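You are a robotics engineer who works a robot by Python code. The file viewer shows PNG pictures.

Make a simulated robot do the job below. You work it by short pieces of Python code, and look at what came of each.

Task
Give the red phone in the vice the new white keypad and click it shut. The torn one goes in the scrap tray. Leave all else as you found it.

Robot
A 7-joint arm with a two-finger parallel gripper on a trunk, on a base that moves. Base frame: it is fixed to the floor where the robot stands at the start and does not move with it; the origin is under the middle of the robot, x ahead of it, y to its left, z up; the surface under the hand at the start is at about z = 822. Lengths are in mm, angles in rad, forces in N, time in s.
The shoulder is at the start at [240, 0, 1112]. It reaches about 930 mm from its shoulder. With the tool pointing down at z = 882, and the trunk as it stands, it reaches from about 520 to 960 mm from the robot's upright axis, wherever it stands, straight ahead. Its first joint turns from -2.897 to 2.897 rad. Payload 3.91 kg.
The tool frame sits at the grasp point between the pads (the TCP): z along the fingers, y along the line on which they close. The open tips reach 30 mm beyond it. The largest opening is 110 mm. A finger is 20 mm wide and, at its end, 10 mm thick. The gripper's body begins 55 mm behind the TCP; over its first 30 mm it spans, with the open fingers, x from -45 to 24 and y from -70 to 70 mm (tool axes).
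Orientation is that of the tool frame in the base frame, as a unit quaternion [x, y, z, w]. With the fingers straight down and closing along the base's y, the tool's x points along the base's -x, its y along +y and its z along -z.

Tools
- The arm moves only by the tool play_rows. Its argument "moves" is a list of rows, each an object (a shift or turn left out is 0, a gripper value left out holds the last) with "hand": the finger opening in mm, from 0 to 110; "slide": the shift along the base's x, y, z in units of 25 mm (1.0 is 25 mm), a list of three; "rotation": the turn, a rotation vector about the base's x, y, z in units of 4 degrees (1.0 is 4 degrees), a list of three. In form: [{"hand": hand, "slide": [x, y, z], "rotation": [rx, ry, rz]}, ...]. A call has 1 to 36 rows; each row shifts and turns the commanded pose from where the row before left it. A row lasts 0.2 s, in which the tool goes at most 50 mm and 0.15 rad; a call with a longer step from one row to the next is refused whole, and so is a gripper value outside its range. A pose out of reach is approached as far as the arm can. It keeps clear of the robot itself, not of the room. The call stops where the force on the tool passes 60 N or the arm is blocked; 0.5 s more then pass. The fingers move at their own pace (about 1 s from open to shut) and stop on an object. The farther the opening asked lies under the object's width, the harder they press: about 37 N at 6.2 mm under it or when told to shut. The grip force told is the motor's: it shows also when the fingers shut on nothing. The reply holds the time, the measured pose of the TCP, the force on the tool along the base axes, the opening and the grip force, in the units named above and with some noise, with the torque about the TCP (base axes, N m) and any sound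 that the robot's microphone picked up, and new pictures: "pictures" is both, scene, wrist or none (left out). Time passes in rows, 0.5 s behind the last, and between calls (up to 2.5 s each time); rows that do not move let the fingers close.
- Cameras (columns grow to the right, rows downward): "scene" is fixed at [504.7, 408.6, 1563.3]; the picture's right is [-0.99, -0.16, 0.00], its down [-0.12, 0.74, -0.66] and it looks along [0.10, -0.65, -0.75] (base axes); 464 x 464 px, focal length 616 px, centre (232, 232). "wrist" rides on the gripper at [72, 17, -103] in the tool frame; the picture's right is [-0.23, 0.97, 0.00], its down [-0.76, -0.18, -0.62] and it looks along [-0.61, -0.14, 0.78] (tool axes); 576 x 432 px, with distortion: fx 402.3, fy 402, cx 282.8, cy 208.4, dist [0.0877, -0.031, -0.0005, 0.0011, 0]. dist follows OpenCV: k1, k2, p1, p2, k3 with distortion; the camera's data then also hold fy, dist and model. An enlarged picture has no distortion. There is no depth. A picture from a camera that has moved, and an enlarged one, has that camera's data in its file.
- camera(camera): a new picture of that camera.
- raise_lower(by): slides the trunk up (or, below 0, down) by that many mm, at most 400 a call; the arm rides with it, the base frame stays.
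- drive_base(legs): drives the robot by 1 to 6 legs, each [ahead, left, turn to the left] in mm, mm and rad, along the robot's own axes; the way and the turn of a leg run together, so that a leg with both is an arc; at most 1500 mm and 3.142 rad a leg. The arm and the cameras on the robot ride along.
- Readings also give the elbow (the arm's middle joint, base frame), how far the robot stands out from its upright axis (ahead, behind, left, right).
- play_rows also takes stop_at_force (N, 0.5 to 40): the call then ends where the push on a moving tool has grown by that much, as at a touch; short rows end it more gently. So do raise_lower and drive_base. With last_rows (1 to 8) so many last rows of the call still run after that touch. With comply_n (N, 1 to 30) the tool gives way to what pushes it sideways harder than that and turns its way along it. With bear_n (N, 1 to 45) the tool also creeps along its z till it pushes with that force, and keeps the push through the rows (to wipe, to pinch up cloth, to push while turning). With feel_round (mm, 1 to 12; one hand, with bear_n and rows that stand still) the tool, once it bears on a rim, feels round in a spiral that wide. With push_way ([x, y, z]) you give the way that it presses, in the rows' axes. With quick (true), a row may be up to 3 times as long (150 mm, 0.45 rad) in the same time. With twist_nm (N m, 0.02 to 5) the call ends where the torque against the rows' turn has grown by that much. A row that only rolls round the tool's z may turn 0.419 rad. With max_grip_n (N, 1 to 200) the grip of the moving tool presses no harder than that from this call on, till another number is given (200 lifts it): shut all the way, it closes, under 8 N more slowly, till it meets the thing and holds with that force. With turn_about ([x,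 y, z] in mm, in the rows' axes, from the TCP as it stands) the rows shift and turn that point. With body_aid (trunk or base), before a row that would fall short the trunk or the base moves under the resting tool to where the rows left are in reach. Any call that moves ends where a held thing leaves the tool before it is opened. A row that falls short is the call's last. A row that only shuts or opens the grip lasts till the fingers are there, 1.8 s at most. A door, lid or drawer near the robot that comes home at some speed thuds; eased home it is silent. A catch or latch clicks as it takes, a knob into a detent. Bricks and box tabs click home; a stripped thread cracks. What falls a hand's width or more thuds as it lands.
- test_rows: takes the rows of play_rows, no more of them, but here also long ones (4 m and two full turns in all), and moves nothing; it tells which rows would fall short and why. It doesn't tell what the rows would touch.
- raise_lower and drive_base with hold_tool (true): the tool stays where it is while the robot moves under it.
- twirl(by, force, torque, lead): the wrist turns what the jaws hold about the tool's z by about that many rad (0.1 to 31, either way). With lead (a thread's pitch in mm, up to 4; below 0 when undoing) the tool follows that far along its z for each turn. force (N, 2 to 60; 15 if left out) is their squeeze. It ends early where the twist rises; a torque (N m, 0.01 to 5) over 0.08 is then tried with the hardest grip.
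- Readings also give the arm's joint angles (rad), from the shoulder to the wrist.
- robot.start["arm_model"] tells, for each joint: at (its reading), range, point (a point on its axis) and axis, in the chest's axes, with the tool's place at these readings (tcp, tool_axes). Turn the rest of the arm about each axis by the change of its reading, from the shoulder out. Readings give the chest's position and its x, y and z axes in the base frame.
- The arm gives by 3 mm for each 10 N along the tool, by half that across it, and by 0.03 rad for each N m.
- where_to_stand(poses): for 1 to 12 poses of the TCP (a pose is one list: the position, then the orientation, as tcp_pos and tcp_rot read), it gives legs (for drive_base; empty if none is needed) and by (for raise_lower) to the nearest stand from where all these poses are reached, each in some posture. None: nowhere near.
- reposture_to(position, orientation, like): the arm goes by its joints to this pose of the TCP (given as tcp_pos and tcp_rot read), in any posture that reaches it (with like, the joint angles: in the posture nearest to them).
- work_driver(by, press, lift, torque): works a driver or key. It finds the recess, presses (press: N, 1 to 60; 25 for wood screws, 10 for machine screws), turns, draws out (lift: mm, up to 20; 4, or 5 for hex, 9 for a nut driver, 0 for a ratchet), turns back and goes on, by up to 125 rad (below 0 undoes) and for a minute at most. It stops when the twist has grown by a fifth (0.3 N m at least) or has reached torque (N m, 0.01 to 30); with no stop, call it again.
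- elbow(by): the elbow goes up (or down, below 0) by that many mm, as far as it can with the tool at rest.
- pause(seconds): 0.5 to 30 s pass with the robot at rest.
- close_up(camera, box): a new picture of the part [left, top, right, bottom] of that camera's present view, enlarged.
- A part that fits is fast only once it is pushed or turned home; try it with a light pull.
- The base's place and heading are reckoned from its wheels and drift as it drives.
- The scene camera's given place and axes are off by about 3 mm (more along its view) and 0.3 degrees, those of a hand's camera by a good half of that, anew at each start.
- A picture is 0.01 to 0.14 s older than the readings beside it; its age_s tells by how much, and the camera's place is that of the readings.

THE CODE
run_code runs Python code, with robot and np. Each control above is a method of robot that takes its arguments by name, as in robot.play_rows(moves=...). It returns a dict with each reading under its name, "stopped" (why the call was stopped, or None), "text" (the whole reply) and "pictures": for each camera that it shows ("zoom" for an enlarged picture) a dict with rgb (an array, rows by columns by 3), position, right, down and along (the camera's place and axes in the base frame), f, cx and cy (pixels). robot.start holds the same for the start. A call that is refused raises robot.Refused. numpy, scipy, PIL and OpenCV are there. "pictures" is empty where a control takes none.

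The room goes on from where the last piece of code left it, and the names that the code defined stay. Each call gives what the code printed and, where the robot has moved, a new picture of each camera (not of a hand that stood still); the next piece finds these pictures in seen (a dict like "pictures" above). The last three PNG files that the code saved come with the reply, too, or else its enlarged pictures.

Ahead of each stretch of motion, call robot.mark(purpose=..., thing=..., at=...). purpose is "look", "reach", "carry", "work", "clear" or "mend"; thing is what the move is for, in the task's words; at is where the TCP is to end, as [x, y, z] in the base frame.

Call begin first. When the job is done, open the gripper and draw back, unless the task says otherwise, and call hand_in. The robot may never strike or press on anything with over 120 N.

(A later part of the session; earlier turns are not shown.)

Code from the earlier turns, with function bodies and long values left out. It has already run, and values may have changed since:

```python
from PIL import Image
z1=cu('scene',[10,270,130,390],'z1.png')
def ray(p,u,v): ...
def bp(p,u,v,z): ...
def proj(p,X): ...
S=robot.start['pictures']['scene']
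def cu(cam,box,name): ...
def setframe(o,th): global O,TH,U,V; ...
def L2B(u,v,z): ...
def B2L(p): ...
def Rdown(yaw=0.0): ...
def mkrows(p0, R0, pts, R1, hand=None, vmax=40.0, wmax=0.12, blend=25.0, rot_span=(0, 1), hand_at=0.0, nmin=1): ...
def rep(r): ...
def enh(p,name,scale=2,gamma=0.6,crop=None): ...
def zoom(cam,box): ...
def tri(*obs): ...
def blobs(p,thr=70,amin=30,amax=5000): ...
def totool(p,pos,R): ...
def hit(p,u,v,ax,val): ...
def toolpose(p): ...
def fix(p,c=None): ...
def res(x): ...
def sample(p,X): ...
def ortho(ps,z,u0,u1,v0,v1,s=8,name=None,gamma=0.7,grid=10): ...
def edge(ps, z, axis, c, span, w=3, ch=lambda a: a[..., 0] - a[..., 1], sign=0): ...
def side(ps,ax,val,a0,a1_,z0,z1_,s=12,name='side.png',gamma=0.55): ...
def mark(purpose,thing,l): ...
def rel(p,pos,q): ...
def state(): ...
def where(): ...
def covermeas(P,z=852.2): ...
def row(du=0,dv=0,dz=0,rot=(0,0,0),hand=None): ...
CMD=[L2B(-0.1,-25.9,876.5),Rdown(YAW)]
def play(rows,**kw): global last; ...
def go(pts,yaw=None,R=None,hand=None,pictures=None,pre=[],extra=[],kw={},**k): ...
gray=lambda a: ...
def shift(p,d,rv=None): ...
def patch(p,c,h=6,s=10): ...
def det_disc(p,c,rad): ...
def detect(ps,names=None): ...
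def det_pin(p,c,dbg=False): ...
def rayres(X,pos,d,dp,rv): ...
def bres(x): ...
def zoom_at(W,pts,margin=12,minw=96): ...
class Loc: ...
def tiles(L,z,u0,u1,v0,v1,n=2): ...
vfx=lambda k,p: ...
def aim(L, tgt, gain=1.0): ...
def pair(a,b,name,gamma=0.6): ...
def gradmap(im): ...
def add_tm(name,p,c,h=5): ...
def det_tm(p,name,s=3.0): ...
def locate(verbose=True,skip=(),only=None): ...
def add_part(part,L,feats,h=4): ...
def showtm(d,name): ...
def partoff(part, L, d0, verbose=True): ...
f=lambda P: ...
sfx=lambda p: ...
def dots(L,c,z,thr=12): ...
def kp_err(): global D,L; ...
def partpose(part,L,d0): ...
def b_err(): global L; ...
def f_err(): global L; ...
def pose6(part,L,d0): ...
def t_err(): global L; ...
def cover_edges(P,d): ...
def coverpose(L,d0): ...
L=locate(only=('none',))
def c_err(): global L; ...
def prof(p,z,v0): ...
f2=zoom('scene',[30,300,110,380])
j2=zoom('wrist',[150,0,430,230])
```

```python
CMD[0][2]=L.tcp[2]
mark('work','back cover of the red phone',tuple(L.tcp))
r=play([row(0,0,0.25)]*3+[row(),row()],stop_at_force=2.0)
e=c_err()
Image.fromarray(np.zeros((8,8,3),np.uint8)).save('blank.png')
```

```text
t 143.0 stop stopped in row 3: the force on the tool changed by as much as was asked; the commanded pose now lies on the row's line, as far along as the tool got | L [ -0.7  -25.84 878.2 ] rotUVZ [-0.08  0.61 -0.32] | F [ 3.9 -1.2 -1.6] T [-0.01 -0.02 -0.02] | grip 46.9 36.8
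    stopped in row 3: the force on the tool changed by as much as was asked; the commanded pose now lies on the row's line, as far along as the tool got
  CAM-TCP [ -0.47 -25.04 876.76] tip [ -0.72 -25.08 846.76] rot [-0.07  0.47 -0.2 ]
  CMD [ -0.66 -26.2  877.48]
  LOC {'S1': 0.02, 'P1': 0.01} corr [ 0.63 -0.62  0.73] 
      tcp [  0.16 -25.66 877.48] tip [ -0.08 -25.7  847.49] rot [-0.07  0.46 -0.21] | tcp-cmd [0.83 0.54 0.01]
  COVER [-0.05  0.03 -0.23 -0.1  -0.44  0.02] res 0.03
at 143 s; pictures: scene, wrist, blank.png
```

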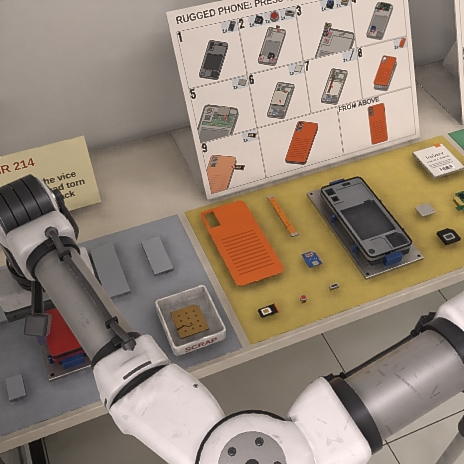

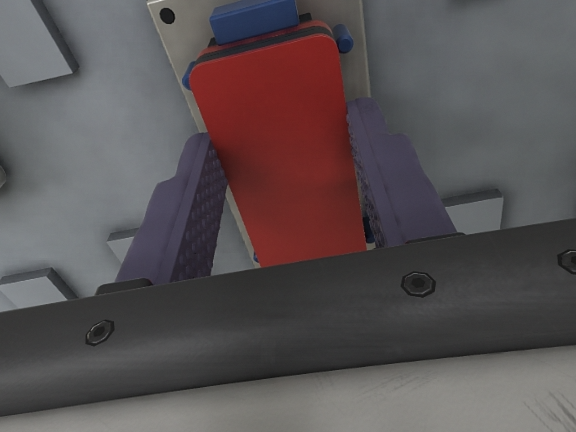

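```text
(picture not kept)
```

```python
mark('clear','back cover of the red phone',(110,-75,975))
r=play([row(0.4,0,-1.8),row(hand=64),row(hand=64)])
if 'pop' not in r['text'] and r['grip_width']>58:
    c=B2L(CMD[0])
    r=go([(c[0],c[1],925),(110,-75,975)],hand=100,hand_at=0.2,vmax=32,blend=22)
    w1=zoom('wrist',[380,0,576,200]);enh(w1,'w1.png',gamma=0.6)
    z9=zoom('scene',[10,270,130,390]);pair(z1,z9,'j.png',gamma=0.8)
```

```text
t 144.1 stop None | L [ -1.59 -26.71 877.2 ] rotUVZ [-0.08  0.61 -0.32] | F [0.5 0.  0.1] T [-0.01 -0.    0.  ] | grip 64.3 0.0
    mean force: [0.69, -0.35, -0.19]
  CAM-TCP [ -0.97 -25.44 874.55] tip [ -1.29 -25.5  844.55] rot [-0.12  0.6  -0.24]
  CMD [ -0.26 -26.2  875.68]
t 146.0 stop None | L [109.99 -75.26 975.  ] rotUVZ [ 0.12  0.72 -0.17] | F [0.4 0.5 0.2] T [ 0.02 -0.03  0.  ] | grip 100.0 0.1
  CAM-TCP [110.72 -74.08 975.96] tip [110.35 -74.04 945.96] rot [ 0.07  0.72 -0.25]
  CMD [110. -75. 975.]
at 146 s; pictures: scene, wrist, w1.png, j.png
```

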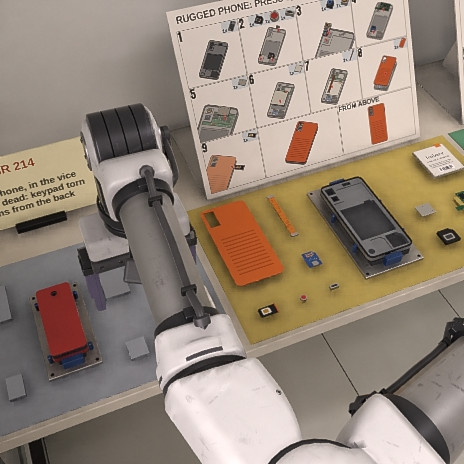

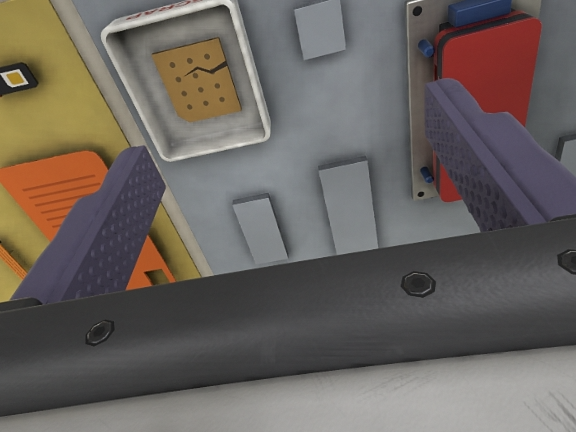

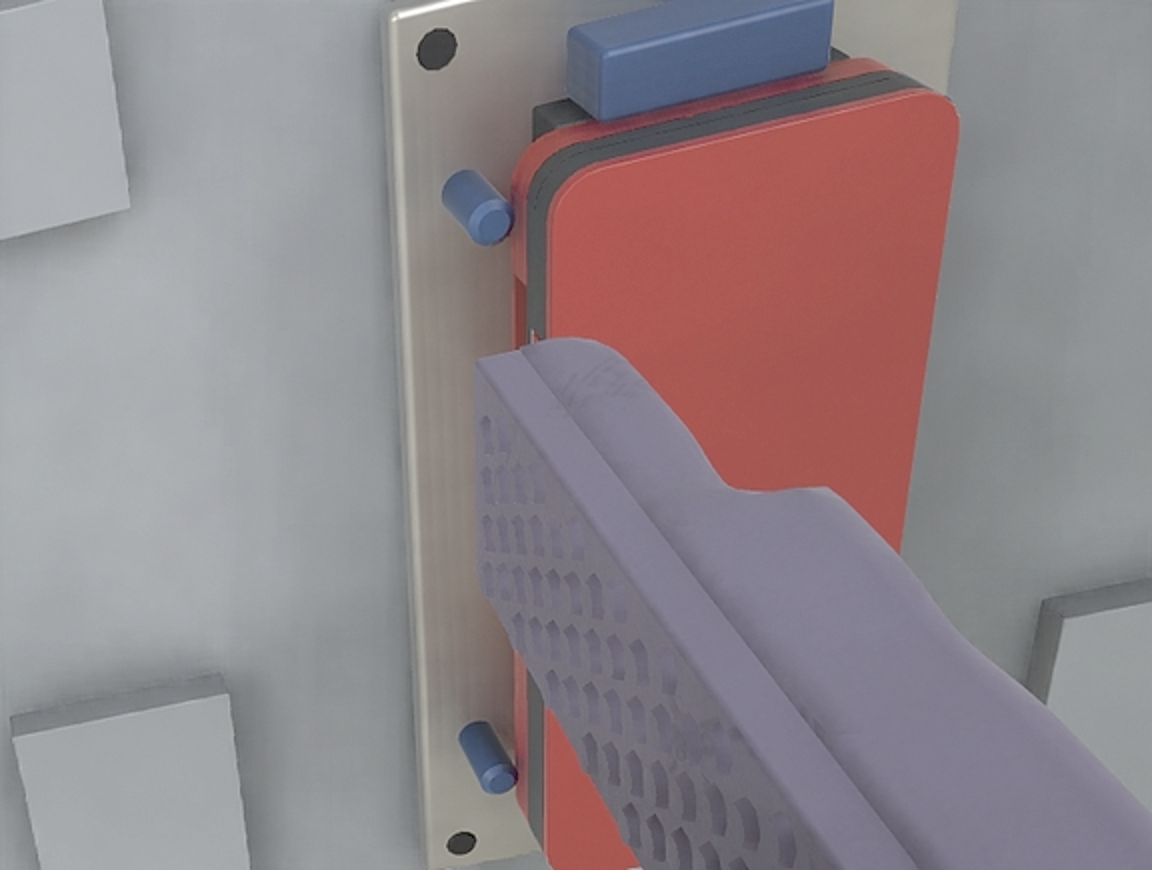

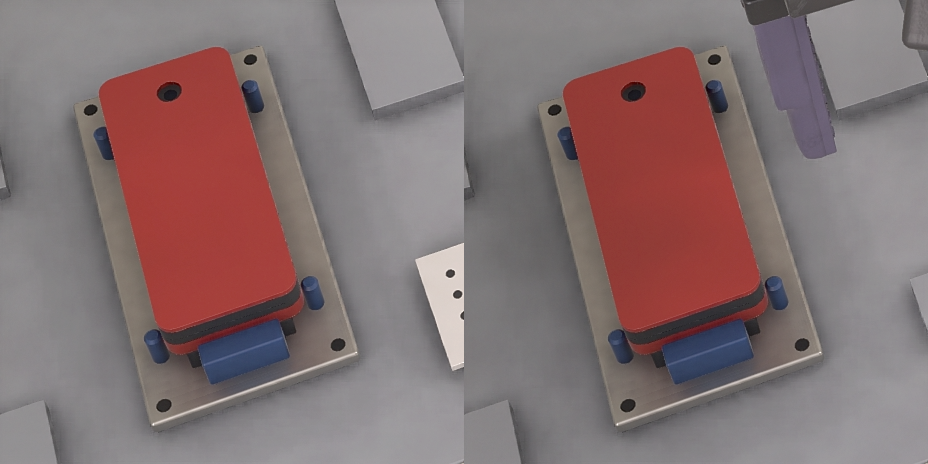

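```python
for nm,p in(('start',z1),('now',z9)):
    P=[sfx(p)]
    print(nm,'far',edge(P,853,1,52.3,[-12,0,12],3,sign=-1)[:,1],'near',edge(P,851,1,-60,[-12,0,12],2,sign=1)[:,1],'left',edge(P,853,0,-23.7,[-45,0,25],2,sign=1)[:,1])
Image.fromarray(np.concatenate([S['rgb'],robot.camera(camera='scene')['pictures']['scene']['rgb']],1)).save('j.png')
```

```text
start far [52.6  52.55 52.45] near [-59.9  -59.95 -60.05] left [-24.   -23.7  -23.65]
now far [52.6  52.55 52.45] near [-59.9  -60.   -60.05] left [-24.  -23.7 -23.6]
at 146 s; pictures: j.png
```

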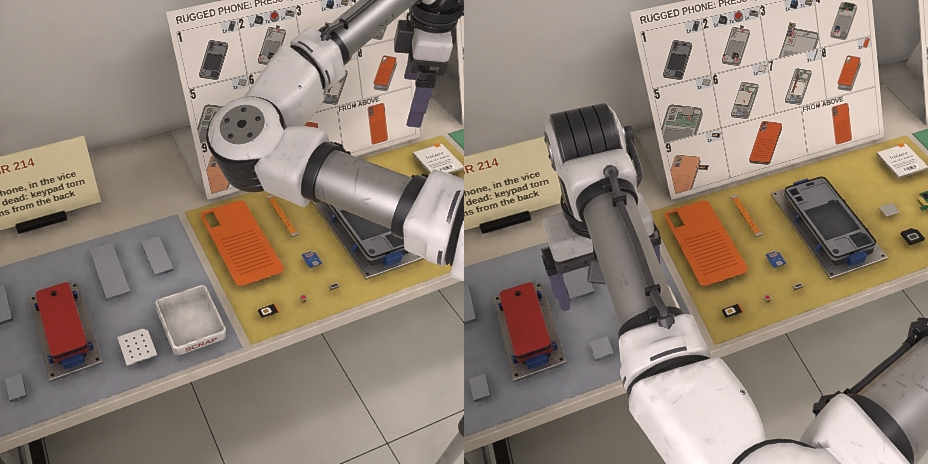

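Request:
hand_in()

```text
Handed in.
```

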